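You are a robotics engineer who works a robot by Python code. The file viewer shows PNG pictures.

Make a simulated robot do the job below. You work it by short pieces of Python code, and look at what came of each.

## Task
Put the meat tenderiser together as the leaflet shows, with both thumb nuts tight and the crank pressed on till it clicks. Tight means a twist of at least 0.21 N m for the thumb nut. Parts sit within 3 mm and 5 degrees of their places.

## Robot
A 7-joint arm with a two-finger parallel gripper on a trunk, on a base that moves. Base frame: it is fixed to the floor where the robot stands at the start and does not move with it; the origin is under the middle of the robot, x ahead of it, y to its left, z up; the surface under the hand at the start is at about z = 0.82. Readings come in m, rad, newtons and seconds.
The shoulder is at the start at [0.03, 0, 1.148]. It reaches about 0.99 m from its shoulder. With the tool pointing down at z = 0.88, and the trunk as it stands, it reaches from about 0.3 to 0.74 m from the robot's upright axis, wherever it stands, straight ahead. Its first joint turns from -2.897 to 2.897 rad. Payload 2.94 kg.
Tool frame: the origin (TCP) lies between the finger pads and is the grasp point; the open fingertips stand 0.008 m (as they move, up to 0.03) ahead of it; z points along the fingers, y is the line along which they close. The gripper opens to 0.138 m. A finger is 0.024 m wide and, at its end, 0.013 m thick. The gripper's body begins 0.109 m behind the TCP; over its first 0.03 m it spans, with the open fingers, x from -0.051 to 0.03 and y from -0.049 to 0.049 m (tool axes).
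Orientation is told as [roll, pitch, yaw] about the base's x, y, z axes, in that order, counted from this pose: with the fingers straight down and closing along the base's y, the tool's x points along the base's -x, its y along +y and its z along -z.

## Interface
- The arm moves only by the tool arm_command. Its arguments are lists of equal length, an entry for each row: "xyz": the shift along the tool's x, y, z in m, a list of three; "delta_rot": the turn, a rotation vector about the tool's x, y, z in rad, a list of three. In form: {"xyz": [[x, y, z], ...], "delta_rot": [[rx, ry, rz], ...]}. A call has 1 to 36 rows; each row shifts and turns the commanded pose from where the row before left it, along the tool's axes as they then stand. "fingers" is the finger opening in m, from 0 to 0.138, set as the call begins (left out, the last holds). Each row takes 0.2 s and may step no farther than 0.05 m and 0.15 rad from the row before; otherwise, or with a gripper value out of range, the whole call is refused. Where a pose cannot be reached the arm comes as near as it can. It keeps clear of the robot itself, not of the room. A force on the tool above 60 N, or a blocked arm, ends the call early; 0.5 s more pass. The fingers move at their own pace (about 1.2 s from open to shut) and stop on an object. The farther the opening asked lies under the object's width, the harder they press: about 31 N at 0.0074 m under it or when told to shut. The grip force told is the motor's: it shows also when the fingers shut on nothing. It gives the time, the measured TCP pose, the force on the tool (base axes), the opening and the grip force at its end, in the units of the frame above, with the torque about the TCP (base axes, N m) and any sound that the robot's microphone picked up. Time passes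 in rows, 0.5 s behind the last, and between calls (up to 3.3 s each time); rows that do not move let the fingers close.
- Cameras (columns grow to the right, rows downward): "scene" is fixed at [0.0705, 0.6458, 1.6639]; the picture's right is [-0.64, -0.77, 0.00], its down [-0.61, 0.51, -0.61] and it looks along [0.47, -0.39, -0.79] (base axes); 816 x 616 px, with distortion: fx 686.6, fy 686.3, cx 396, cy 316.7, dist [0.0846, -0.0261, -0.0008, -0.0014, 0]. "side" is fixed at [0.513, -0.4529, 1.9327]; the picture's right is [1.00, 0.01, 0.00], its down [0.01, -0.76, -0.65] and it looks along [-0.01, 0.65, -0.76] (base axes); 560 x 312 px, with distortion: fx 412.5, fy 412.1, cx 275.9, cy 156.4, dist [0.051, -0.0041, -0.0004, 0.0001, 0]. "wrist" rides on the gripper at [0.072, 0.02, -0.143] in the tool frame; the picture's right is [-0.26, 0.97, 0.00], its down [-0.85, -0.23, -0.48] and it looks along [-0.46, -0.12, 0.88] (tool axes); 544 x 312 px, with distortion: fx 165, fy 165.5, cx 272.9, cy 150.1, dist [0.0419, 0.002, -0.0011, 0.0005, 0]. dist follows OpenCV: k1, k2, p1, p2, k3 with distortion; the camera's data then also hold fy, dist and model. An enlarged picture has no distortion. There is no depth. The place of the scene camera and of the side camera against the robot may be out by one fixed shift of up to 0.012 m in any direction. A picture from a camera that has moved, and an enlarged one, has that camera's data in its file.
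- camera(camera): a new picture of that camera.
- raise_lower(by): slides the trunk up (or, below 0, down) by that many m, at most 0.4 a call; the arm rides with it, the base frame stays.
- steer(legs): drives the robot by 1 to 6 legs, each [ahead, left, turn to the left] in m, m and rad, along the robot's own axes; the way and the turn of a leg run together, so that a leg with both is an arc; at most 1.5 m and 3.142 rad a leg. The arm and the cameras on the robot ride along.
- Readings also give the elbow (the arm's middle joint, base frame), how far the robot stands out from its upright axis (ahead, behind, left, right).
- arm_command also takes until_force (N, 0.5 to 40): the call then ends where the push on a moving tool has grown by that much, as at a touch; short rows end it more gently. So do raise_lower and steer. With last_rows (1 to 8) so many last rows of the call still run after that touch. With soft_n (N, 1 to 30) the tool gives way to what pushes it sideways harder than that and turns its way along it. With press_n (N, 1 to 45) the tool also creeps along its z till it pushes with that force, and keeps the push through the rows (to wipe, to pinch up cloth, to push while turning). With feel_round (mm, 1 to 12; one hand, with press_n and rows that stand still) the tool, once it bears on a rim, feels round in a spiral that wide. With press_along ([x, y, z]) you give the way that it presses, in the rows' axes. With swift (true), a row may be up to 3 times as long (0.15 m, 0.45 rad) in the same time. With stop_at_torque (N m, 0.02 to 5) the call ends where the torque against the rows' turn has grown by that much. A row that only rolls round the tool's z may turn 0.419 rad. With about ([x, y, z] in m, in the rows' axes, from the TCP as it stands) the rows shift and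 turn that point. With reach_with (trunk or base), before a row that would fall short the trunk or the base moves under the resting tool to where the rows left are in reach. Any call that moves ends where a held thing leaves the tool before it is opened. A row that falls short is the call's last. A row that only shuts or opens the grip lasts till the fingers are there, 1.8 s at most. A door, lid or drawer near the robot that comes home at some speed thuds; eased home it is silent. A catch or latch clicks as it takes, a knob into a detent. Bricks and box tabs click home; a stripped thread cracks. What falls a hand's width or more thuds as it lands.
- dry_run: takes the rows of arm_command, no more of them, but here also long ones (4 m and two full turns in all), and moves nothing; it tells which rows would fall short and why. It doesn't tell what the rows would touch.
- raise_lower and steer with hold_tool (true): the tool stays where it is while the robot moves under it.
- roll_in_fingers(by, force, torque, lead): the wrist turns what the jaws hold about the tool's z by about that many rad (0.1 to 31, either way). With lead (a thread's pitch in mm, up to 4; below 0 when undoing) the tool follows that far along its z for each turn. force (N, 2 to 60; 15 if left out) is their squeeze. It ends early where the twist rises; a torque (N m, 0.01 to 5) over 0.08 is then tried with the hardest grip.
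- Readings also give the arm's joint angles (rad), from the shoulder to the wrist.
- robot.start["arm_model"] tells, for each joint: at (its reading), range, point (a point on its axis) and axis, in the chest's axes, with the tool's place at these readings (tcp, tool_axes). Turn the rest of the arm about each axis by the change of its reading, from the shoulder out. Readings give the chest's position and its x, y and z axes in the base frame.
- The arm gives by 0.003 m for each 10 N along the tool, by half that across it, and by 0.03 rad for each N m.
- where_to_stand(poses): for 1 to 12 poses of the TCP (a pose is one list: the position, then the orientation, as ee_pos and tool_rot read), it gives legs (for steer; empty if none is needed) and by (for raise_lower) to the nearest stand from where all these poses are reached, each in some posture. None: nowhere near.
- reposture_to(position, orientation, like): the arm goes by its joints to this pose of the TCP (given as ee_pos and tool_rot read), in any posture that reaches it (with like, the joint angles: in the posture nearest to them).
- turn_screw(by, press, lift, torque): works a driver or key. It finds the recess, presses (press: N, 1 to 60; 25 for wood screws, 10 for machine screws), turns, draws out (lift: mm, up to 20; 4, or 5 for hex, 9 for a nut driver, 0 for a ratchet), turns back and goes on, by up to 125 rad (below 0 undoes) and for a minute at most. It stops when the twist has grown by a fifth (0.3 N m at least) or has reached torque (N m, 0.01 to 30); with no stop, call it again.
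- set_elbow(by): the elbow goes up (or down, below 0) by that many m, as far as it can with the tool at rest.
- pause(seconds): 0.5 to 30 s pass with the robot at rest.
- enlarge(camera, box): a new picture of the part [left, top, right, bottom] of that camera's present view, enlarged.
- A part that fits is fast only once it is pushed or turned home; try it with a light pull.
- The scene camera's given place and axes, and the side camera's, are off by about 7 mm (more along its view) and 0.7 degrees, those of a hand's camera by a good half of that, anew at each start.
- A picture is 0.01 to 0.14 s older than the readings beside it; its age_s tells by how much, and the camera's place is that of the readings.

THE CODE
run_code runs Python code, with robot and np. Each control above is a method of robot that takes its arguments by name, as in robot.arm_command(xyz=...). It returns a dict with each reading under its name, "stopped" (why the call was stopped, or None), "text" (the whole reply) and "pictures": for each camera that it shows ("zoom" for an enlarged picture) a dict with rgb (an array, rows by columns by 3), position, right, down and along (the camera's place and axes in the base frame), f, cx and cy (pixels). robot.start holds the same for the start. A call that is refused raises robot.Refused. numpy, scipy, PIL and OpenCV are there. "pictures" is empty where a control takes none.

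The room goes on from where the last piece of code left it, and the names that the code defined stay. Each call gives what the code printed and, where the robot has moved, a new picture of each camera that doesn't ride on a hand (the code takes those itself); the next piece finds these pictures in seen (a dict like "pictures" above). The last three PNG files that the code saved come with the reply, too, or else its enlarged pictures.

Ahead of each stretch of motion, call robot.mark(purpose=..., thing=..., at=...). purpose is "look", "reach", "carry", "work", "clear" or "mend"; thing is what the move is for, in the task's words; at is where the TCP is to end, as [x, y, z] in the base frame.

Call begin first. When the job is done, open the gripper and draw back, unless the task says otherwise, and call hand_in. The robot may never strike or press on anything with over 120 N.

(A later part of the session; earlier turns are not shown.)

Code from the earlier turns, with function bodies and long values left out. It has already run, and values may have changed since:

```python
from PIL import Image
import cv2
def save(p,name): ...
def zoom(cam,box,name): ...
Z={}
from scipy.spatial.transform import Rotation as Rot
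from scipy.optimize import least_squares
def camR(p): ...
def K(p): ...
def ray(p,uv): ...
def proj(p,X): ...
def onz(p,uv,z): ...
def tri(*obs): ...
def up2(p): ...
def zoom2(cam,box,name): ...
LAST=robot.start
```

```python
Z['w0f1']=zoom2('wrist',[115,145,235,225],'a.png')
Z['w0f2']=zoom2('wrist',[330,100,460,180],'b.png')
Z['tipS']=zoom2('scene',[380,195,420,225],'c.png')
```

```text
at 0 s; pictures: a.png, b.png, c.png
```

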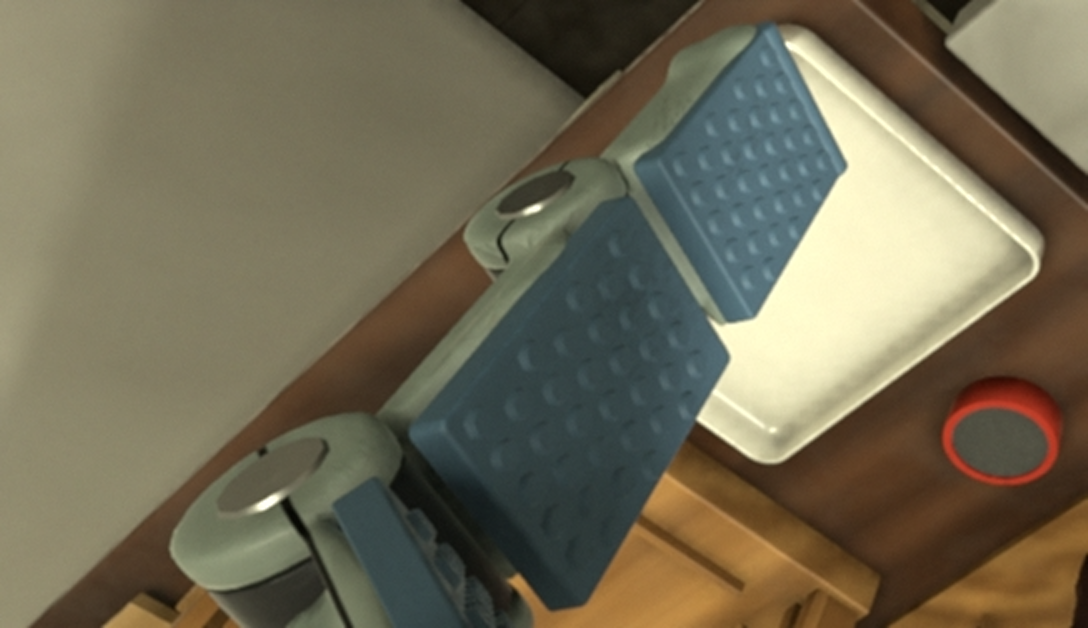

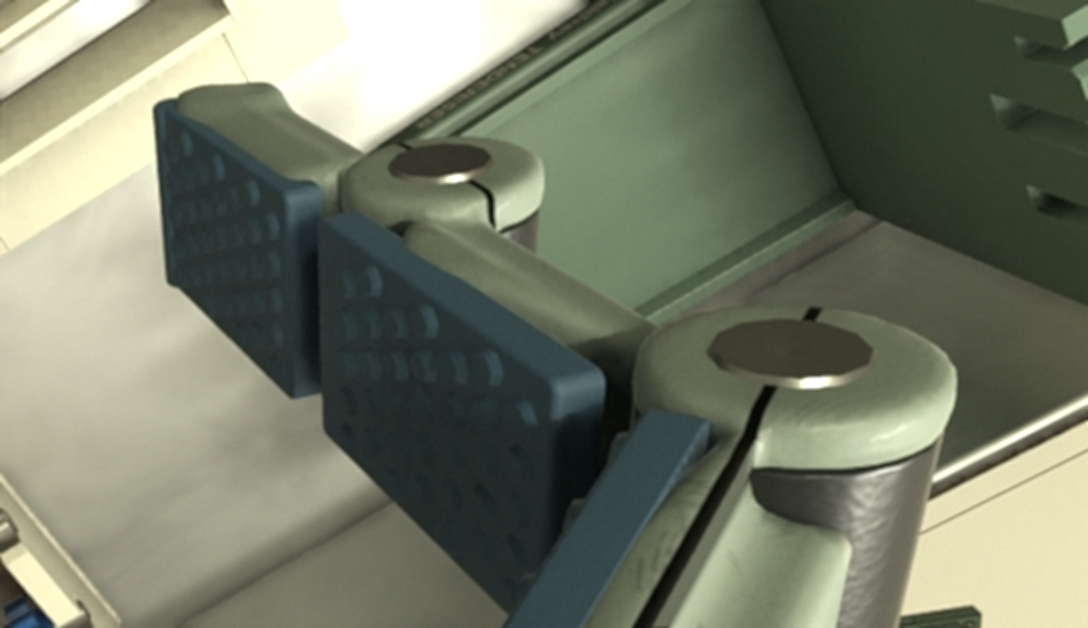

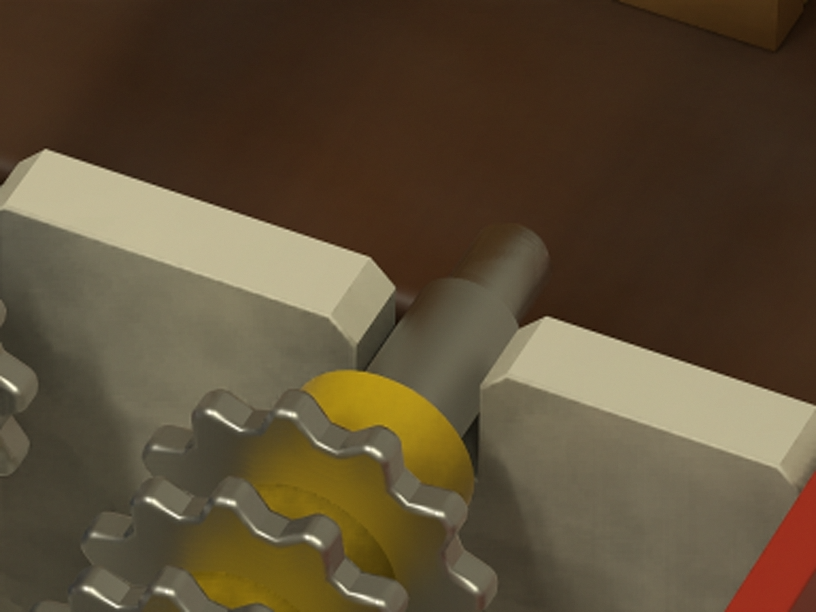

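```python
Z['hubS']=zoom2('scene',[442,296,482,326],'a.png')
Z['hubD']=zoom2('side',[262,231,292,248],'b.png')
Z['tipD']=zoom2('side',[324,235,354,252],'c.png')
```

```text
at 0 s; pictures: a.png, b.png, c.png
```

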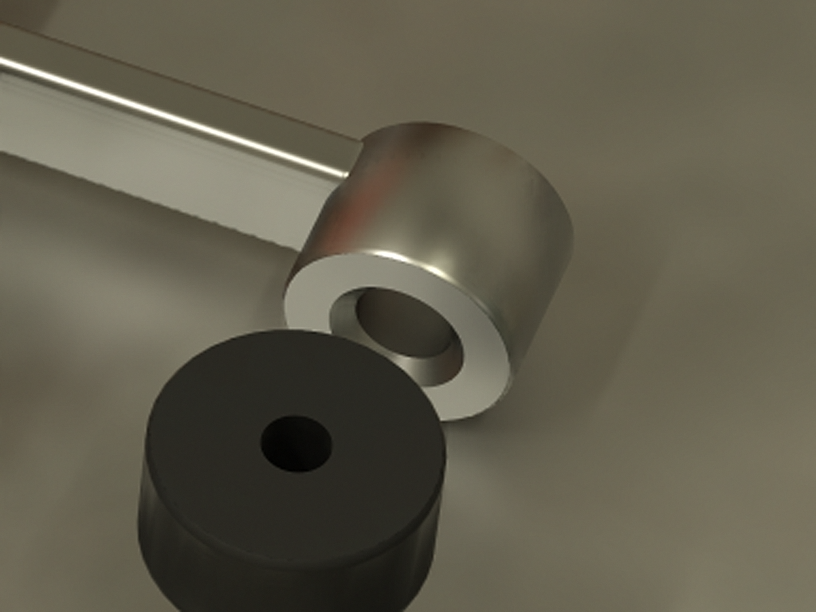

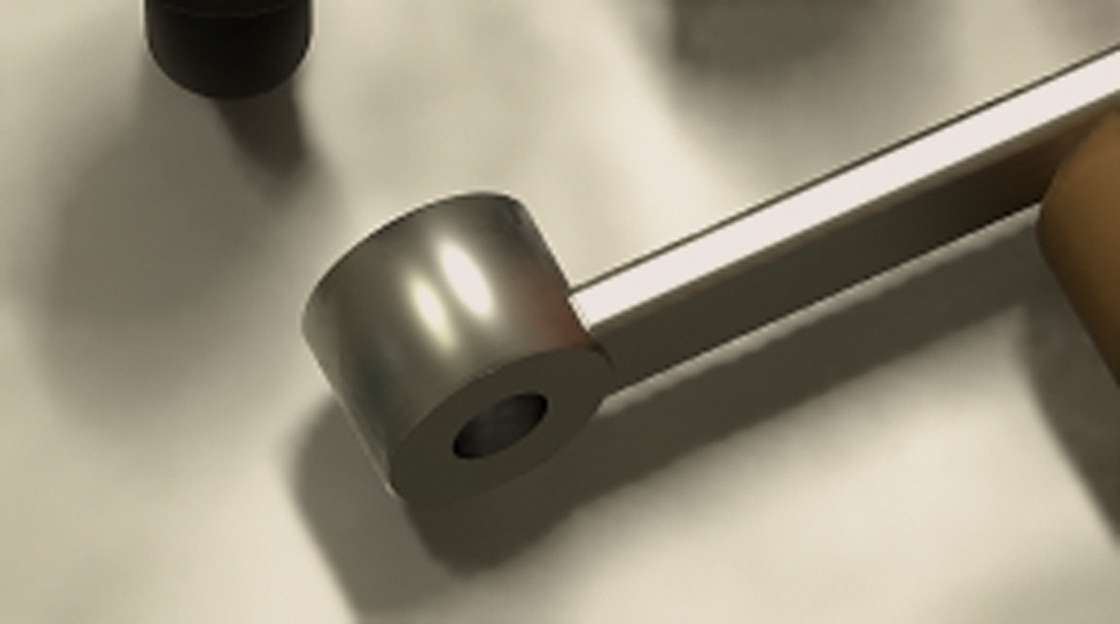

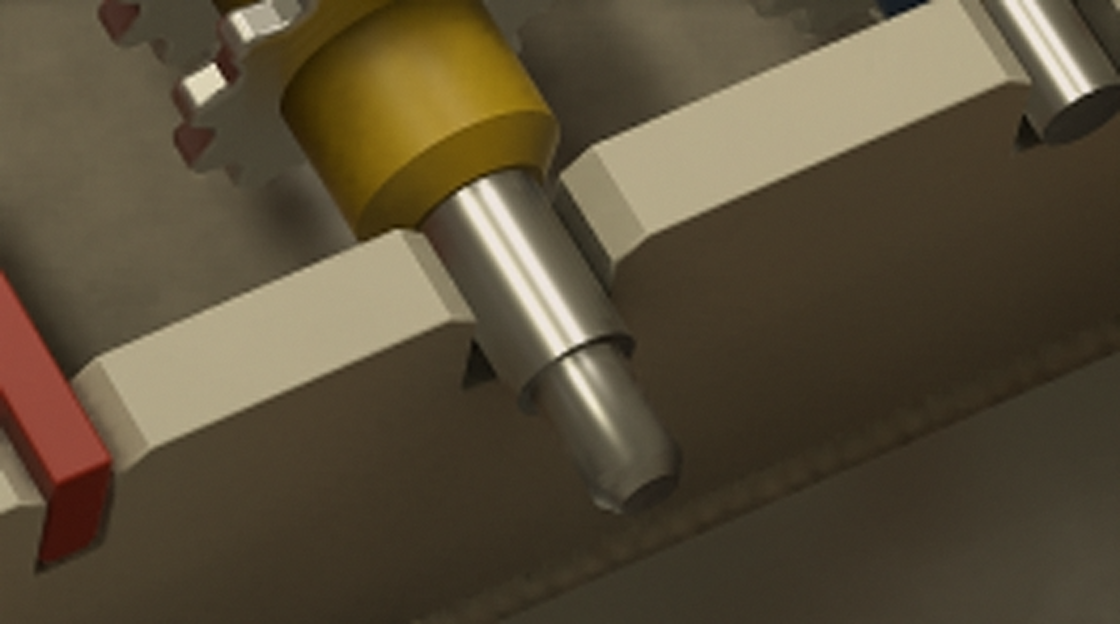

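```python
R0=np.diag([-1.,1,-1])
def toolR(rpy): return Rot.from_euler('xyz',rpy).as_matrix()@R0
def rpyOf(R): return Rot.from_matrix(R@R0).as_euler('xyz')
OBS={
'studM':[('w1',324,130),('sw1',602,111)],
'studP':[('w2',275,121),('sw2',599,113),('w0b',886,436)],
'nutA':[('crank',277,330),('scover',841,541),('w0a',444,471)],
'nutB':[('crank',509,418),('scrank',190,125),('w0a',347,355)],
'hM':[('cover',491.5,126),('scover',660,523),('w0a',476,305)],
'hP':[('cover',258,484.5),('scover',486,125),('w0a',836,64)],
'cFM':[('cover',348,31),('scover',871,491),('w0a',528,431)],
'cNM':[('cover',673,176),('scover',472,620),('w0a',369,201)],
'cFP':[('cover',70,428),('scover',660,43),('w0a',925,185)],
'cNP':[('cover',417,603),('scover',286,157)],
'PNo':[('w2',506,291),('sw2',398,211),('w0b',770,211)],
'PNi':[('w2',535,248),('sw2',415,239),('w0b',717,243)],
'PFo':[('w2',65,89),('sw2',775,91),('w0b',877,558)],
'PFi':[('w2',98,50),('sw2',794,116),('w0b',829,585)],
'MNi':[('w1',565,305),('sw1',386,215)],
'MNo':[('w1',592,265),('sw1',406,247)],
'MFi':[('w1',94,114),('sw1',784,79)],
'MFo':[('w1',125,77),('sw1',804,107)],
'rPNo':[('rack',541,503),('srack2',228,172),('w0c',602,101)],
'rPNi':[('rack',553,481),('srack2',239,192),('w0c',577,117)],
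'rMNi':[('rack',729,205),('srack2',422,510),('w0c',265,329)],
'rMNo':[('rack',741,183),('srack2',434,532),('w0c',242,343)],
'rPFo':[('rack',59,322),('srack2',645,9),('w0c',864,410)],
'rPFi':[('rack',77,305),('srack2',657,27),('w0c',842,423)],
'rMFi':[('rack',276,47),('srack2',860,320),('w0c',540,590)],
'rMFo':[('rack',291,32),('srack2',874,341),('w0c',521,601)],
}
LEVEL=[['nutA','nutB'],['hM','hP','cFM','cNM','cFP','cNP'],['studM','studP'],['PNo','PNi','PFo','PFi','MNi','MNo','MFi','MFo'],['rPNo','rPNi','rMNi','rMNo','rPFo','rPFi','rMFi','rMFo']]
# tool points: name -> init, prior sigma
TP={'pinD':([.012,.08,-.02],[.01,.01,.01]),'pinP':([.014,.08,-.06],[.01,.01,.01]),'padT':([.011,.0691,.008],[.002,.0005,.001]),
    's1':([.02,.049,-.115],[.02]*3),'s2':([-.02,.049,-.115],[.02]*3),'s3':([.02,.049,-.16],[.02]*3),'s4':([-.02,.049,-.16],[.02]*3)}
TOBS=[('pinD',(1,1),'g0',198,462),('pinD',(1,-1),'g0',695,150),('pinP',(1,1),'g0',219,326),
('pinD',(1,1),'w0f2',440,160),('pinP',(1,1),'w0f2',791,349),('pinD',(1,-1),'w0f1',535,191),('pinP',(1,-1),'w0f1',272,474),
('padT',(1,1),'w0f2',154,104),('padT',(-1,1),'w0f2',168,285),('padT',(1,-1),'w0f1',776,23),('padT',(-1,-1),'w0f1',848,166),
('padT',(-1,-1),'g0',542,238),('padT',(1,-1),'g0',619,287),
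('s1',(1,1),'g0b',293.5,477),('s2',(1,1),'g0b',153,385),('s3',(1,1),'g0b',331,308.5),('s4',(1,1),'g0b',181.5,216),
('s1',(1,-1),'stray',48.5,340),('s2',(1,-1),'stray',283.5,342),('s3',(1,-1),'stray',20,180),('s4',(1,-1),'stray',263,182.5)]
w=Z['w0a']; Rt=toolR(w['ee'][1]); MOUNT_R=Rt.T@camR(w); MOUNT_t=np.array([.072,.02,-.143])
CAL={'scene':np.zeros(6),'side':np.zeros(6),'wrist':np.zeros(6)}; POSE={}
def pkey(p): return tuple(np.round(np.r_[p['ee'][0],p['ee'][1]],4))
def toolpose(p,pose=None):
    d=(POSE if pose is None else pose).get(pkey(p),np.zeros(6))
    return p['ee'][0]+d[:3], Rot.from_rotvec(d[3:]).as_matrix()@toolR(p['ee'][1])
def campose(p,cal=None,pose=None):
    c=(CAL if cal is None else cal)[p['cam']]; dR=Rot.from_rotvec(c[3:]).as_matrix()
    if p['cam']=='wrist':
        t,R=toolpose(p,pose); return t+R@(MOUNT_t+c[:3]), R@dR@MOUNT_R
    return p['position']+c[:3], dR@camR(p)
def C(p):
    if isinstance(p,str): p=Z[p]
    q=dict(p); t,R=campose(p); q['position']=t; q['right'],q['down'],q['along']=R.T; return q
def pj(p,tR,X):
    c=(X-tR[0])@tR[1]; return np.array([p['f']*c[0]/c[2]+p['cx'],p['f']*c[1]/c[2]+p['cy']])
EXTRA=[]
def bundle(verbose=True):
    global W,TPV
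    wn=list(OBS); tn=list(TP)
    pics=sorted({o[0] for v in OBS.values() for o in v}|{o[2] for o in TOBS})
    pk=sorted({pkey(Z[k]) for k in pics})
    x0=np.concatenate([CAL['scene'],CAL['side'],CAL['wrist']]+[POSE.get(k,np.zeros(6)) for k in pk]+[tri(*[(C(o[0]),o[1:3]) for o in OBS[n]])[0] for n in wn]+[TP[n][0] for n in tn])
    def unpack(x):
        cal={'scene':x[:6],'side':x[6:12],'wrist':x[12:18]}; i=18
        pose={k:x[i+6*j:i+6*j+6] for j,k in enumerate(pk)}; i+=6*len(pk)
        Wd={n:x[i+3*j:i+3*j+3] for j,n in enumerate(wn)}; i+=3*len(wn)
        T={n:x[i+3*j:i+3*j+3] for j,n in enumerate(tn)}
        return cal,pose,Wd,T
    def res(x,show=False):
        cal,pose,Wd,T=unpack(x); r=[]
        cp={k:campose(Z[k],cal,pose) for k in pics}; tp={k:toolpose(Z[k],pose) for k in pics}
        for n in wn:
            for o in OBS[n]:
                e=pj(Z[o[0]],cp[o[0]],Wd[n])-o[1:3]; r.append(e/1.0)
                if show and np.abs(e).max()>2: print(n,o[0],e)
        for n,s,k,u,v in TOBS:
            t,R=tp[k]; e=pj(Z[k],cp[k],t+R@(T[n]*[s[0],s[1],1]))-[u,v]; r.append(e/(2.5 if Z[k]['cam']=='wrist' or n.startswith('pad') else 1.))
            if show and np.abs(e).max()>2: print(n,s,k,e)
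        for c in ('scene','side'): r.append(cal[c]/np.r_[[.008]*3,[.01]*3])
        r.append(cal['wrist']/np.r_[[.003]*3,[.006]*3])
        for k in pk: r.append(pose[k]/np.r_[[.0004]*3,[.0012]*3])
        for n in tn: r.append((T[n]-TP[n][0])/TP[n][1])
        for g in LEVEL:
            z=np.array([Wd[n][2] for n in g]); r.append((z-z.mean())/.0001)
        for f in EXTRA: r.append(np.atleast_1d(f(Wd,T)))
        return np.concatenate(r)
    s=least_squares(res,x0,x_scale=1e-3,loss='soft_l1',f_scale=2.)
    cal,pose,W,TPV=unpack(s.x); CAL.update(cal); POSE.update(pose)
    cov=np.linalg.inv(s.jac.T@s.jac); sd=unpack(np.sqrt(np.diag(cov)))
    if verbose:
        res(s.x,True); print('cost',s.cost,len(s.fun)-len(s.x))
        for c in CAL: print(c,CAL[c],sd[0][c])
        for k in pk: print(k,pose[k])
    return sd
sd=bundle()
for n in W: print(n,W[n],sd[2][n])
for n in TPV: print(n,TPV[n])
```

```text
cFP cover [ 0.0987 -2.5266]
cFP w0a [ 2.7531 -2.3662]
rMNi rack [-0.4718 -2.8928]
rMNi srack2 [-0.7949 -3.5779]
padT (1, -1) w0f1 [-2.5113 -0.7951]
padT (1, -1) g0 [-2.4508  0.8992]
cost 47.960918180747754 134
scene [ 0.0076 -0.0005 -0.0129 -0.0076  0.      0.0086] [0.0022 0.0029 0.0029 0.0016 0.0013 0.0019]
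side [ 0.0099 -0.0027  0.003  -0.0108 -0.0029 -0.0056] [0.0029 0.0037 0.0046 0.0013 0.0021 0.0018]
wrist [-0.0022 -0.0007 -0.0025  0.0024  0.0079  0.0008] [0.0005 0.0004 0.0012 0.0018 0.0018 0.0015]
(np.float64(0.3972), np.float64(0.1714), np.float64(1.1434), np.float64(0.0), np.float64(-0.001), np.float64(-0.001)) [-0.      0.      0.      0.      0.0004 -0.0001]
studM [0.6129 0.4267 0.9614] [0.0017 0.0016 0.0021]
studP [0.5494 0.5629 0.9614] [0.0014 0.0023 0.0021]
nutA [0.5503 0.212  0.8566] [0.0013 0.0008 0.0025]
nutB [0.4938 0.186  0.8566] [0.0011 0.0007 0.0025]
hM [0.5001 0.2393 0.8213] [0.0011 0.0008 0.0027]
hP [0.4451 0.3794 0.8213] [0.001  0.0014 0.0027]
cFM [0.5597 0.2507 0.8212] [0.0014 0.0009 0.0027]
cNM [0.4485 0.2073 0.8213] [0.0009 0.0007 0.0027]
cFP [0.4972 0.4109 0.8212] [0.0012 0.0016 0.0027]
cNP [0.3854 0.3672 0.8212] [0.0008 0.0013 0.0027]
PNo [0.4925 0.5427 0.9413] [0.0012 0.0022 0.0021]
PNi [0.4975 0.5321 0.9413] [0.0012 0.0022 0.0021]
PFo [0.6011 0.5935 0.9413] [0.0017 0.0026 0.0021]
PFi [0.6062 0.5828 0.9413] [0.0017 0.0025 0.0021]
MNi [0.5556 0.4066 0.9413] [0.0014 0.0015 0.0021]
MNo [0.5608 0.3958 0.9413] [0.0014 0.0015 0.0021]
MFi [0.6647 0.4571 0.9413] [0.002  0.0018 0.0021]
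MFo [0.6694 0.4465 0.9413] [0.002  0.0018 0.0021]
rPNo [0.5756 0.2334 0.8822] [0.0015 0.0008 0.0024]
rPNi [0.5798 0.2244 0.8822] [0.0015 0.0008 0.0024]
rMNi [0.6398 0.0961 0.8821] [0.0018 0.001  0.0024]
rMNo [0.6439 0.0865 0.8822] [0.0018 0.001  0.0024]
rPFo [0.7389 0.3092 0.8822] [0.0024 0.0012 0.0024]
rPFi [0.7424 0.3003 0.8822] [0.0024 0.0012 0.0024]
rMFi [0.803  0.1713 0.8822] [0.0028 0.0011 0.0024]
rMFo [0.8066 0.1623 0.8822] [0.0028 0.0011 0.0024]
pinD [ 0.0133  0.0826 -0.0279]
pinP [ 0.0131  0.0837 -0.0677]
padT [0.0119 0.0691 0.0083]
s1 [ 0.0201  0.047  -0.1208]
s2 [-0.0221  0.0471 -0.1206]
s3 [ 0.0199  0.0468 -0.1627]
s4 [-0.0222  0.0471 -0.1629]
at 0 s; pictures: none, as the robot has not moved
```

```python
def Rz(a): return Rot.from_euler('z',a).as_matrix()
class Fr:
    def __init__(s,o,yaw): s.o=np.array([o[0],o[1],0.]); s.yaw=yaw; s.R=Rz(yaw)
    def w(s,*p): 
        p=np.array(p[0] if len(p)==1 else p,float); return s.o+p@s.R.T
    def l(s,p): return (np.array(p)-s.o)@s.R
def mkframes():
    global F,RK,CV
    def fit(P,M,N,Fa):
        m=lambda L:np.mean([W[k] for k in L],0)
        dy=m(P)-m(M); dx=m(Fa)-m(N)
        a=(np.arctan2(-dy[0],dy[1])*np.linalg.norm(dy)**2+np.arctan2(dx[1],dx[0])*np.linalg.norm(dx)**2)/(dy@dy+dx@dx)
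        return Fr(m(P+M),a)
    F=fit(['PNo','PNi','PFo','PFi'],['MNi','MNo','MFi','MFo'],['PNo','PNi','MNi','MNo'],['PFo','PFi','MFi','MFo'])
    RK=fit(['rPNo','rPNi','rPFo','rPFi'],['rMNi','rMNo','rMFi','rMFo'],['rPNo','rPNi','rMNi','rMNo'],['rPFo','rPFi','rMFi','rMFo'])
    CV=fit(['cFP','cNP'],['cFM','cNM'],['cNP','cNM'],['cFP','cFM'])
    for n,f in (('F',F),('RK',RK),('CV',CV)): print(n,f.o,np.degrees(f.yaw))
mkframes()
def onp(k,uv,fr,ax,val):
    o,v=ray(C(k),uv); o=fr.l(o); v=v@fr.R; return o+v*(val-o[ax])/v[ax]
def T2(fr,*obs):
    X,e=tri(*[(C(o[0]),o[1:3]) for o in obs]); return np.round(fr.l(X)*1000,1),round(float(np.linalg.norm(e)),2)
for n in W: print(n,np.round((RK if n[0]=='r' else CV if n[0] in 'ch' else F).l(W[n])*1000,1))
yP=F.l(W['PNo'])[1]; yM=F.l(W['MNi'])[1]
print('P outer'); 
for uv in [(120,141),(143,153),(230,214),(267,233),(348,272),(395,295),(451,294),(478,308),(588,513),(188,323)]: print(uv,np.round(onp('w2',uv,F,1,yP)*1000,1))
print('M inner')
for uv in [(146,175),(172,186),(260,252),(298,269),(385,309),(436,330),(501,319),(530,331),(212,420),(182,397),(203,406),(588,571),(611,581)]: print(uv,np.round(onp('w1',uv,F,1,yM)*1000,1))
def rect(k,fr,ax,val,r1,r2,name,s=5,step=10):
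    p=C(k); a=[i for i in range(3) if i!=ax]
    u=np.arange(r1[0],r1[1],1/s); v=np.arange(r2[1],r2[0],-1/s); U,V=np.meshgrid(u,v)
    L=np.zeros(U.shape+(3,)); L[...,a[0]]=U/1000; L[...,a[1]]=V/1000; L[...,ax]=val
    c=(fr.w(L)-p['position'])@camR(p)
    im=cv2.remap(p['rgb'].astype(np.uint8),(p['f']*c[...,0]/c[...,2]+p['cx']).astype(np.float32),(p['f']*c[...,1]/c[...,2]+p['cy']).astype(np.float32),cv2.INTER_CUBIC)
    g=im.copy()
    for x in np.arange(np.ceil(r1[0]/step)*step,r1[1],step):
        i=int(round((x-r1[0])*s)); cv2.line(g,(i,0),(i,im.shape[0]),(0,255,255),1)
    for y in np.arange(np.ceil(r2[0]/step)*step,r2[1],step):
        i=int(round((r2[1]-y)*s)); cv2.line(g,(0,i),(im.shape[1],i),(0,255,255),1)
    im=cv2.addWeighted(im,.75,g,.25,0)
    for x in np.arange(np.ceil(r1[0]/step)*step,r1[1],step): cv2.putText(im,'%d'%x,(int((x-r1[0])*s)+2,12),0,.4,(0,255,255),1)
    for y in np.arange(np.ceil(r2[0]/step)*step,r2[1],step): cv2.putText(im,'%d'%y,(2,int((r2[1]-y)*s)-2),0,.4,(0,255,255),1)
    if name: Image.fromarray(im).save(name)
    return im
Image.fromarray(np.hstack([rect(k,F,2,.840,(-230,-90),(-40,130),None,4) for k in ('tray','stray')])).save('a.png')
rect('rack',RK,2,.8822,(-100,100),(-115,95),'b.png');rect('srack2',RK,2,.8822,(-100,100),(-115,95),'c.png');
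```

```text
F [0.581  0.4946 0.    ] 24.948318919974078
RK [0.6912 0.1979 0.    ] 24.93602295206639
CV [0.4727 0.309  0.    ] 21.389800940907456
studM [  0.3 -75.1 961.4]
studP [  0.2  75.2 961.4]
nutA [-147.  -243.3  856.6]
nutB [-209.3 -243.   856.6]
hM [  0.1 -74.8 821.3]
hP [ -0.   75.6 821.3]
cFM [ 59.7 -86.  821.2]
cNM [-59.7 -85.9 821.3]
cFP [ 59.9  85.9 821.2]
cNP [-60.   86.  821.2]
PNo [-60.   80.9 941.3]
PNi [-59.9  69.1 941.3]
PFo [ 60.   81.1 941.3]
PFi [ 60.1  69.3 941.3]
MNi [-60.1 -69.2 941.3]
MNo [-60.  -81.1 941.3]
MFi [ 60.1 -69.3 941.3]
MFo [ 59.9 -81.  941.3]
rPNo [-89.9  80.9 882.2]
rPNi [-89.9  71.  882.2]
rMNi [-89.6 -70.7 882.1]
rMNo [-89.9 -81.1 882.2]
rPFo [ 90.1  80.8 882.2]
rPFi [ 89.5  71.3 882.2]
rMFi [ 90.1 -71.3 882.2]
rMFo [ 89.6 -80.9 882.2]
P outer
(120, 141) [ 50.   80.9 925.2]
(143, 153) [ 43.7  80.9 924.4]
(230, 214) [ 22.7  80.9 912.2]
(267, 233) [ 12.5  80.9 911.1]
(348, 272) [-10.   80.9 910.4]
(395, 295) [-22.9  80.9 909.7]
(451, 294) [-41.9  80.9 925.5]
(478, 308) [-49.   80.9 924.6]
(588, 513) [-59.9  80.9 828.7]
(188, 323) [ 60.4  80.9 828.1]
M inner
(146, 175) [ 49.9 -69.2 925. ]
(172, 186) [ 43.  -69.2 924.9]
(260, 252) [ 22.2 -69.2 912.5]
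(298, 269) [ 12.3 -69.2 911.9]
(385, 309) [-10.2 -69.2 910.2]
(436, 330) [-23.5 -69.2 910.2]
(501, 319) [-42.3 -69.2 925.6]
(530, 331) [-49.6 -69.2 925.6]
(212, 420) [ 52.3 -69.2 827.5]
(182, 397) [ 59.9 -69.2 832.5]
(203, 406) [ 53.9 -69.2 832.4]
(588, 571) [-53.3 -69.2 831.9]
(611, 581) [-59.5 -69.2 831.8]
at 0 s; pictures: a.png, b.png, c.png
```

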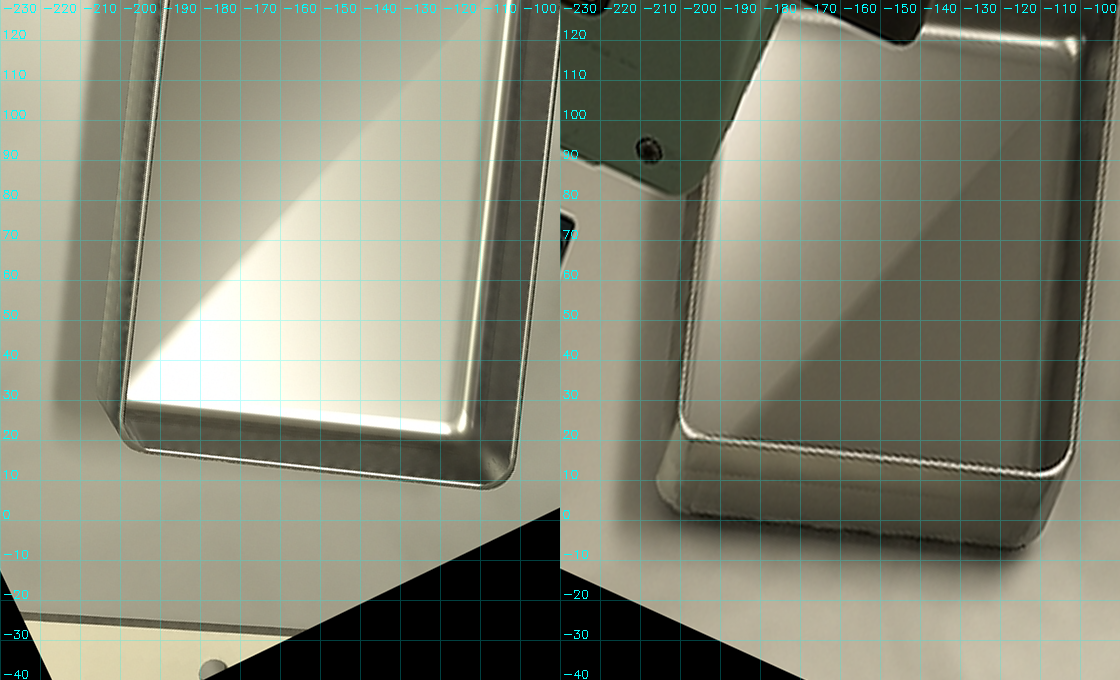

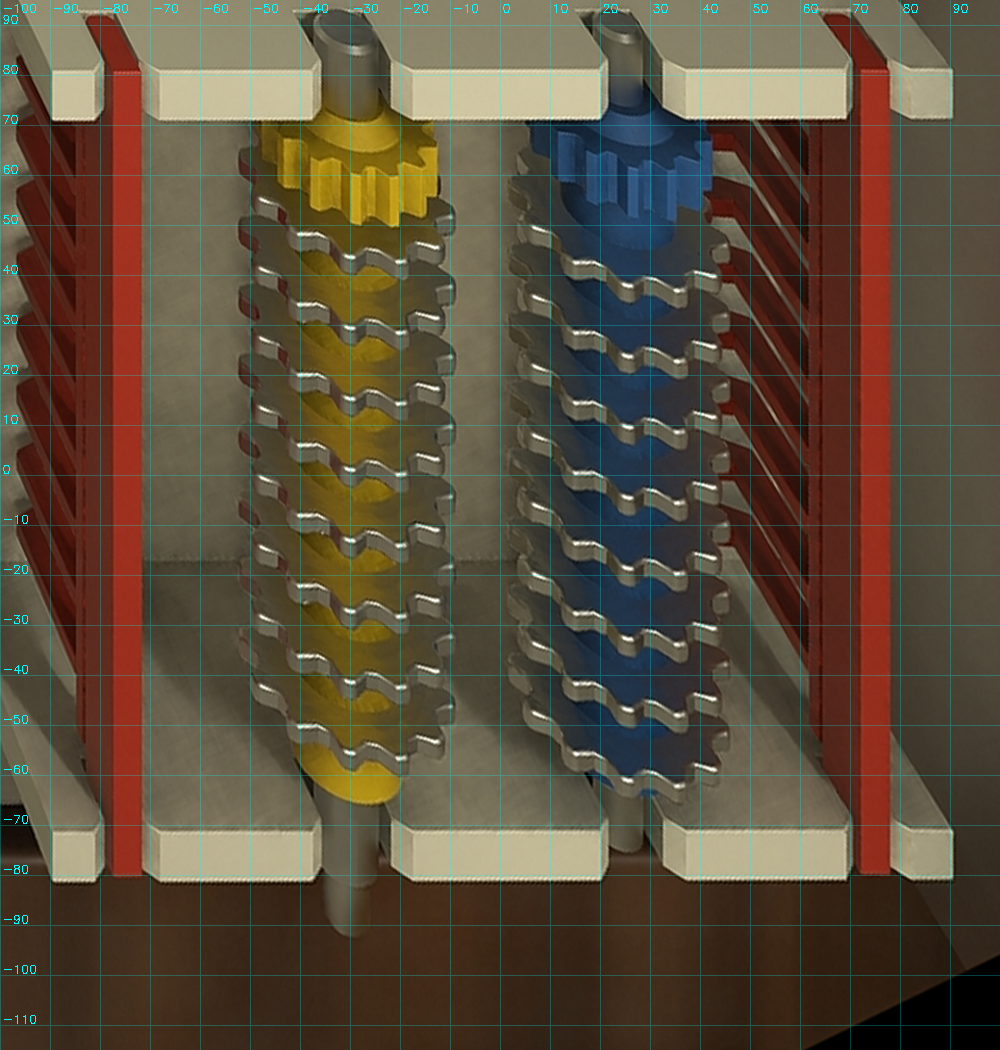

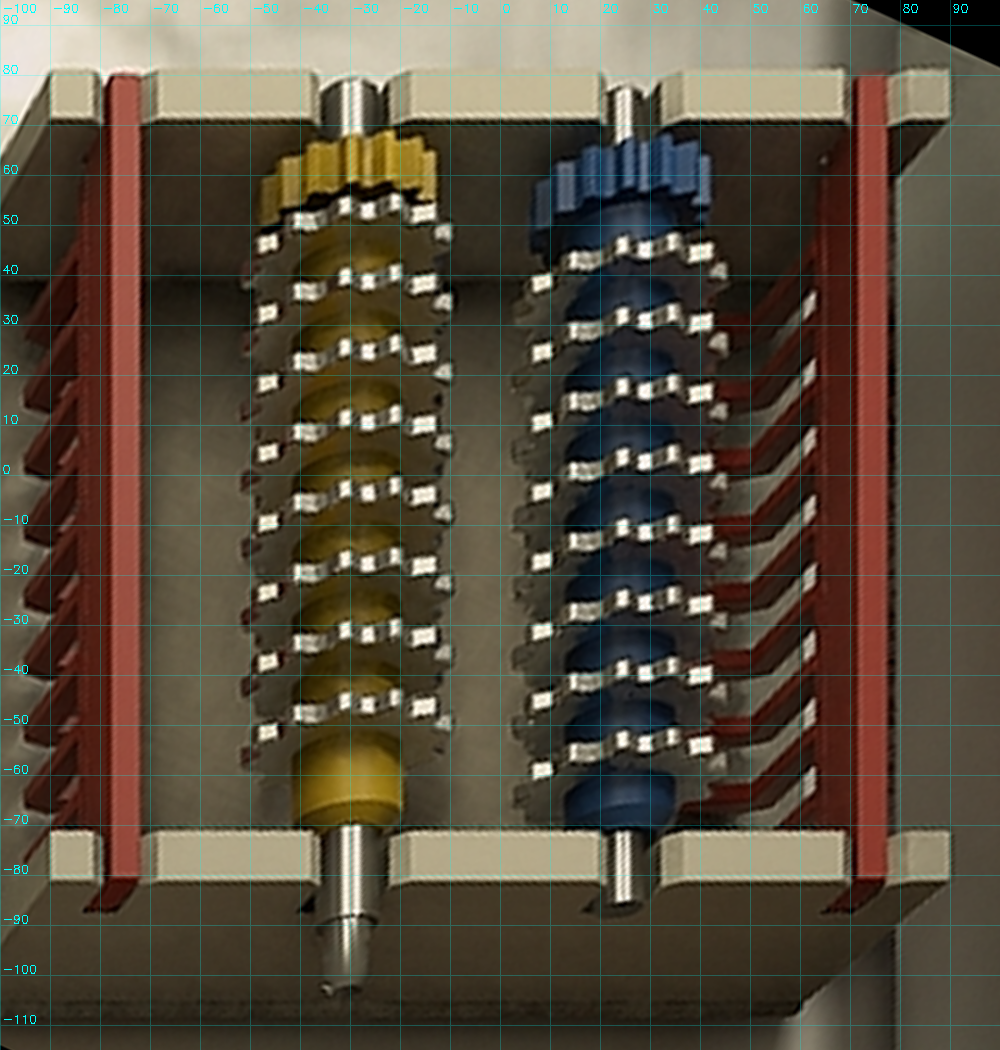

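```python
Z['rkA']=zoom2('scene',[280,182,416,284],'a.png'); Z['rkB']=zoom2('scene',[320,205,456,307],'a.png')
Z['srkA']=zoom2('side',[285,185,378,237],'a.png'); Z['srkB']=zoom2('side',[285,207,378,259],'a.png')
Image.fromarray(np.vstack([rect('rkB',RK,0,-.0775,(-90,90),(820,890),None),rect('rkA',RK,0,.072,(-90,90),(820,890),None),rect('w0c',RK,0,-.0775,(-90,90),(820,890),None)])).save('a.png')
Image.fromarray(np.vstack([rect('rack',RK,1,.081,(-95,95),(815,900),None,6),rect('srkB',RK,1,-.081,(-95,95),(815,900),None,6)])).save('b.png')
TR=Fr(F.w(-.1445,.078,0),F.yaw-np.radians(6.2))
Z['w0t']=zoom2('wrist',[355,12,485,95],'c.png')
Image.fromarray(np.hstack([rect(k,TR,2,.8425,(-60,60),(-80,80),None,4) for k in ('tray','stray','w0t')])).save('c.png')
```

```text
at 0 s; pictures: a.png, b.png, c.png
```

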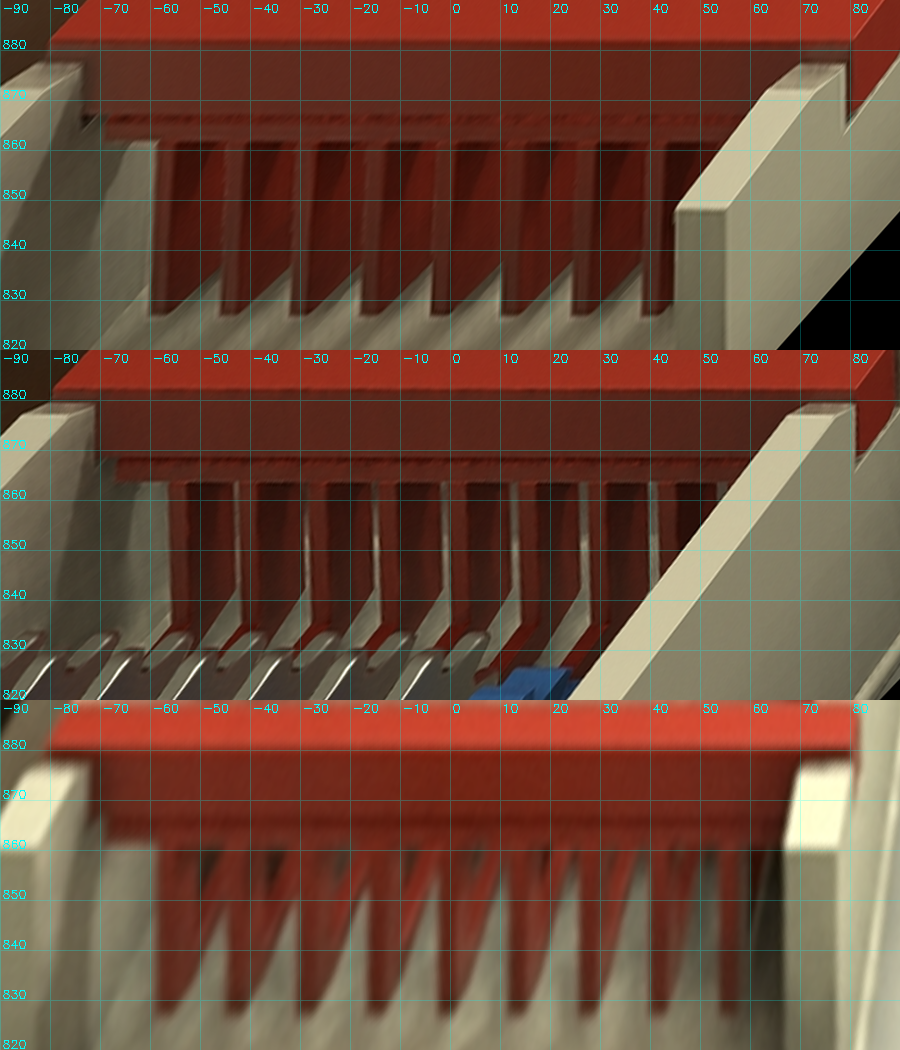

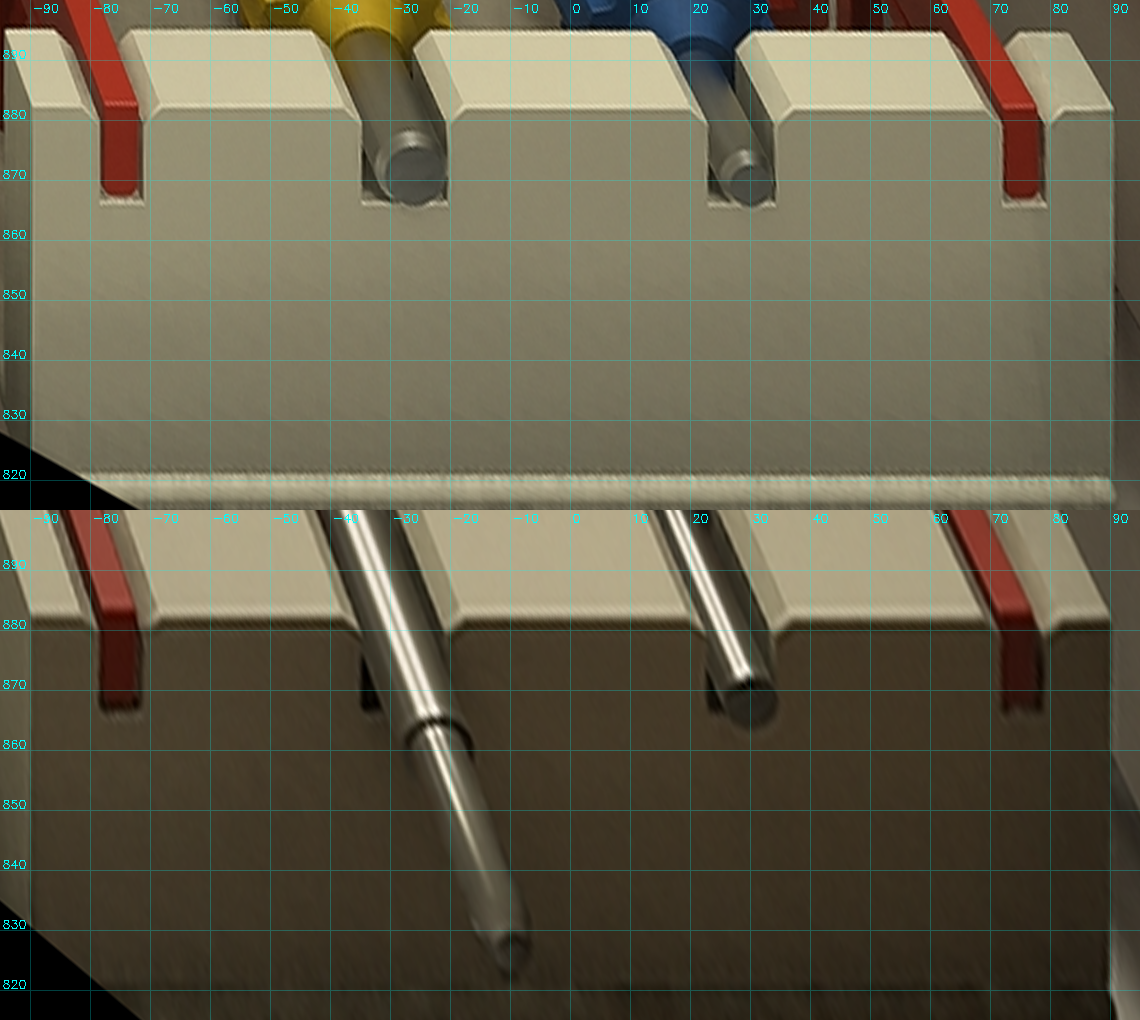

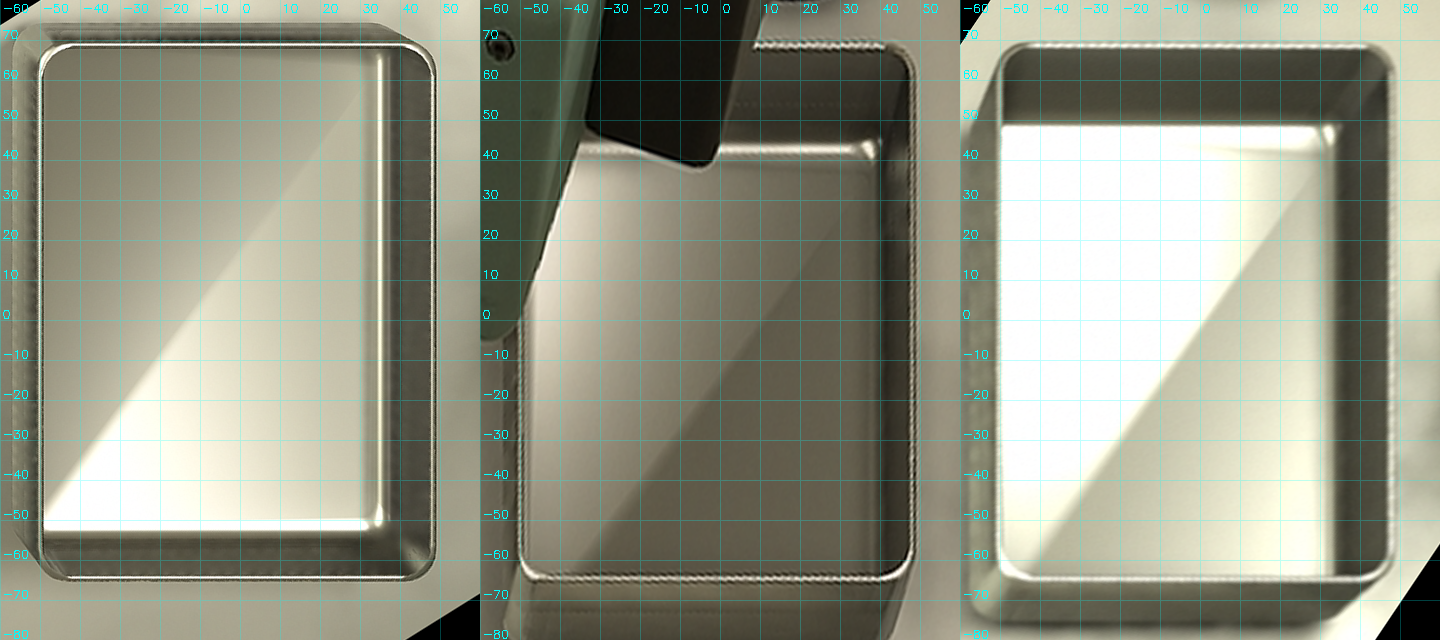

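```python
TR=Fr(TR.w(-.0007,.0022,0),TR.yaw); TRl=F.l(TR.o); TRyaw=TR.yaw-F.yaw
S=dict(robot.start['pictures']['scene']); S['cam']='scene'; D=dict(robot.start['pictures']['side']); D['cam']='side'
for n,uv,z in [('edge',(528,258),.818),('edge',(360,612),.818),('brown',(574,266),.818),('leg',(455,486),0),('leg',(494,468),0),('wheel',(685,505),.08),('wheel',(592,603),.08)]:
    print(n,F.l(onz(C(S),uv,z)),onz(C(S),uv,z))
print('shelf corner',T2(F,(S,340,146),('srack2',1030,364)))
print('leaflet corners',T2(F,(S,313,176),('srack2',903,170)),T2(F,(S,139,373),(D,309,112)))
print('robot',F.l([0,0,0]))
YAW=F.yaw-np.pi/2
poses=[list(p)+[0,0,YAW] for p in [RK.w(.075,0,.9),RK.w(.075,0,1.05),F.w(.046,0,1.05),F.w(0,0,.85),F.w(0,.075,1.05),F.w(-.21,-.243,.87)]]
print(robot.where_to_stand(poses=poses)['text'])
print(F.w(-.6,-.15,0))
```

```text
edge [-0.259  -0.4427  0.818 ] [ 0.5329 -0.016   0.818 ]
edge [-0.2643  0.1647  0.818 ] [0.2719 0.5325 0.818 ]
brown [-0.3318 -0.4581  0.818 ] [ 0.4733 -0.0607  0.818 ]
leg [-0.2175 -0.3864  0.    ] [0.5468 0.0526 0.    ]
leg [-0.2894 -0.4763  0.    ] [ 0.5194 -0.0593  0.    ]
wheel [-0.7304 -0.5469  0.08  ] [ 0.1494 -0.3093  0.08  ]
wheel [-0.5936 -0.2345  0.08  ] [0.1417 0.0316 0.08  ]
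shelf corner (array([  86.2, -444. ,  925. ]), 1.05)
leaflet corners (array([  89.7, -359.7,  925.5]), 1.69) (array([ 88.2,  61.3, 936.1]), 0.74)
robot [-0.7354 -0.2034  0.    ]
legs: [[0.15, 0.225, 0.0]]
by: 0.0
[0.1002 0.1056 0.    ]
at 0 s; pictures: scene, side
```

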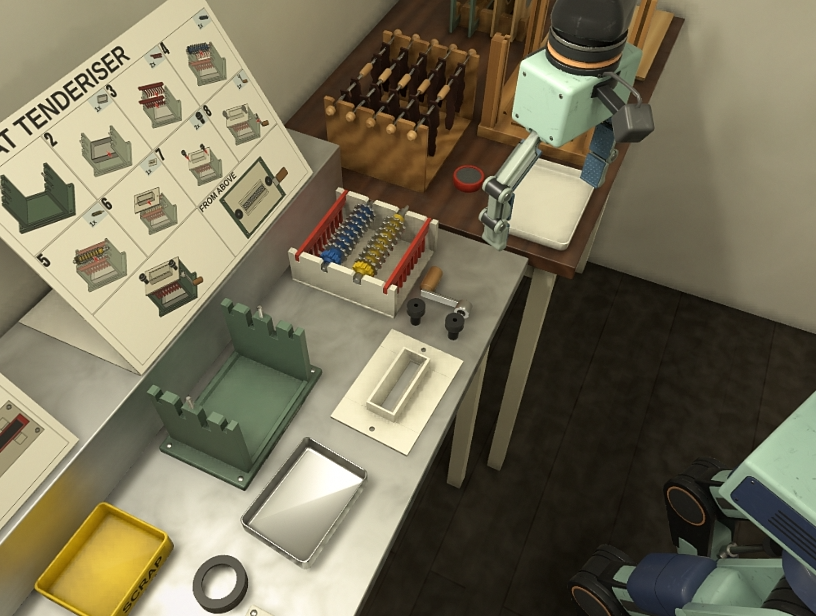

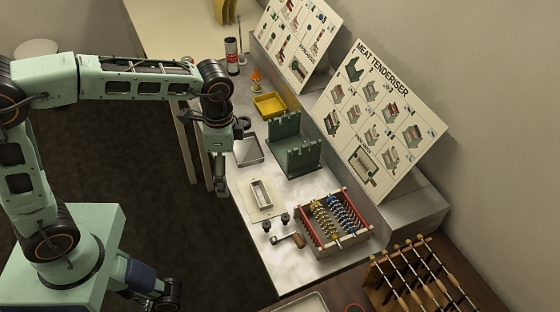

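```python
def show(r):
    global LAST
    LAST=r; p=np.array(r['ee_pos'])
    print('F',np.round(F.l(p)*1000,1),'rot',np.round(np.degrees(r['tool_rot']),2),'f(F)',np.round(np.array(r['wrist_force'])@F.R,1),'tq',np.round(np.array(r['wrist_torque'])@F.R,2),'w',r['grip_width'],r['finger_force'],'stop',r['stopped'])
    ex={k:v for k,v in r.items() if k not in robot.start}
    if ex: print(ex)
    return r
robot.mark(purpose='reach',thing='drip tray',at=[0.41,0.455,1.143])
r=show(robot.steer(legs=[[0.137,0.119,0.435]])); print(r['text'])
print(F.l(r['chest position']))
```

```text
F [-185.3   60.8 1145. ] rot [-0.06  0.   25.38] f(F) [ 0.3  0.1 -1.1] tq [0.04 0.   0.02] w 0.1382 0.2 stop None
t: 1.8
ee_pos: [0.3873, 0.4716, 1.145]
tool_rot: [-0.001, 0.0, 0.443]
wrist_force: [0.2, 0.2, -1.1]
wrist_torque: [0.04, 0.02, 0.02]
grip_width: 0.1382
finger_force: 0.2
joint angles: [-0.661, 0.087, -0.236, 1.836, 0.021, 1.22, 0.419]
elbow: [0.1674, 0.2105, 1.5042]
trunk travel left (down, up): [-0.369, 0.085]
robot x, y, heading: [0.1064, 0.1408, 0.445]
stands out: [0.448, 0.283, 0.289, 0.283]
chest position: [0.1048, 0.1437, 1.1485]
chest axes: [[0.9029, 0.4298, 0.0003], [-0.4298, 0.9029, 0.0002], [-0.0001, -0.0003, 1.0]]
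[-0.5798 -0.1173  1.1485]
at 2 s; pictures: scene, side
```

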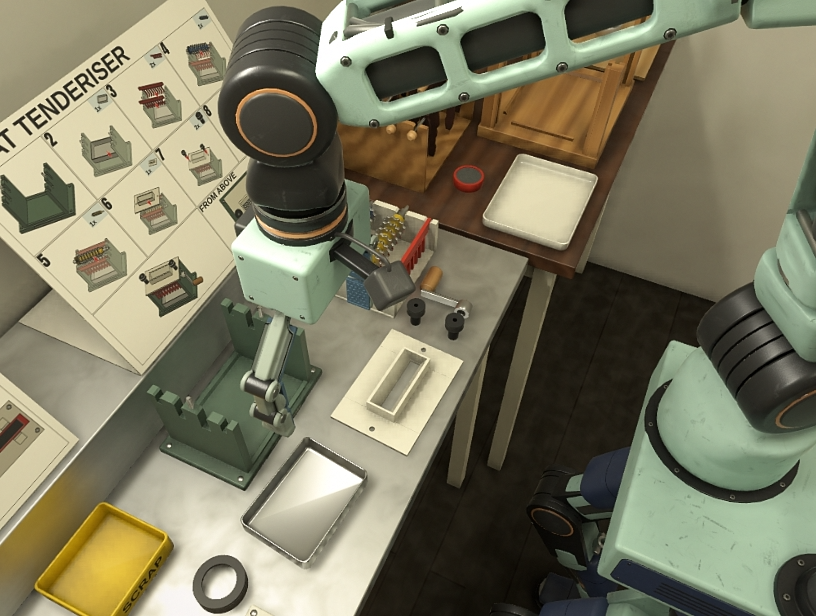

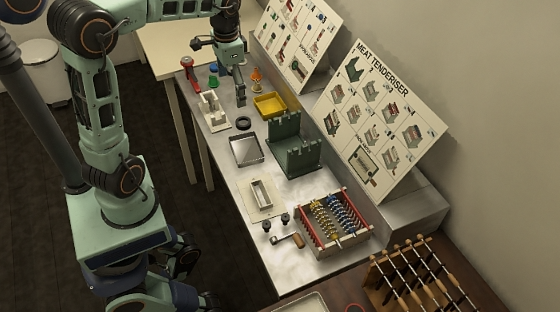

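```python
FULL={'scene':S,'side':D}
def zoomat(cam,X,key,mag=6,name=None):
    if cam=='wrist':
        p=dict(w0full); p['cam']='wrist'; p['ee']=(np.array(LAST['ee_pos']),np.array(LAST['tool_rot']))
    else: p=FULL[cam]
    u,v=proj(C(p),X)[0]; h,wd=p['rgb'].shape[:2]; a,b=wd/mag/2,h/mag/2
    u=np.clip(u,a,wd-a); v=np.clip(v,b,h-b)
    Z[key]=zoom2(cam,[u-a,v-b,u+a,v+b],name or '/tmp/x.bmp'); return Z[key]
w0full=robot.camera(camera='wrist')['pictures']['wrist']
def tw(p): return np.array(LAST['ee_pos'])+toolR(LAST['tool_rot'])@np.array(p,float)
def camread():
    p=robot.camera(camera='wrist')['pictures']['wrist']; R=toolR(LAST['tool_rot'])
    print('cam in tool',R.T@(p['position']-LAST['ee_pos']),'rpy by cam',rpyOf(camR(p)@MOUNT_R.T)); return p
camread()
def overlay(k,name,extra=[]):
    p=C(k); im=p['rgb'].astype(np.uint8).copy(); t,R=toolpose(Z[k])
    pts=[(n,X) for n,X in W.items()]+[(n+'%+d%+d'%(sx,sy),t+R@(X*[sx,sy,1])) for n,X in TPV.items() for sx in ((1,-1) if n.startswith('pad') else (1,)) for sy in (1,-1)]+extra
    for n,X in pts:
        if (X-p['position'])@p['along']<=0: continue
        u,v=proj(p,X)[0]
        if 0<u<im.shape[1] and 0<v<im.shape[0]:
            cv2.circle(im,(int(round(u*8)),int(round(v*8))),12,(255,0,255),-1,cv2.LINE_AA,3); cv2.putText(im,'%s %d,%d'%(n,round(u),round(v)),(int(u)+12,int(v)-10),0,.4,(255,120,255),1)
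    Image.fromarray(im).save(name)
zoomat('scene',tw([0,.06,-.095]),'g1',3.3); overlay('g1','a.png')
zoomat('side',tw([0,-.05,-.13]),'sg1'); overlay('sg1','b.png')
zoomat('wrist',F.w(0,0,.92),'w1a',2.8); overlay('w1a','c.png')
```

```text
cam in tool [ 0.0716  0.0181 -0.1407] rpy by cam [-0.0008 -0.0024  0.4433]
at 2 s; pictures: a.png, b.png, c.png
```

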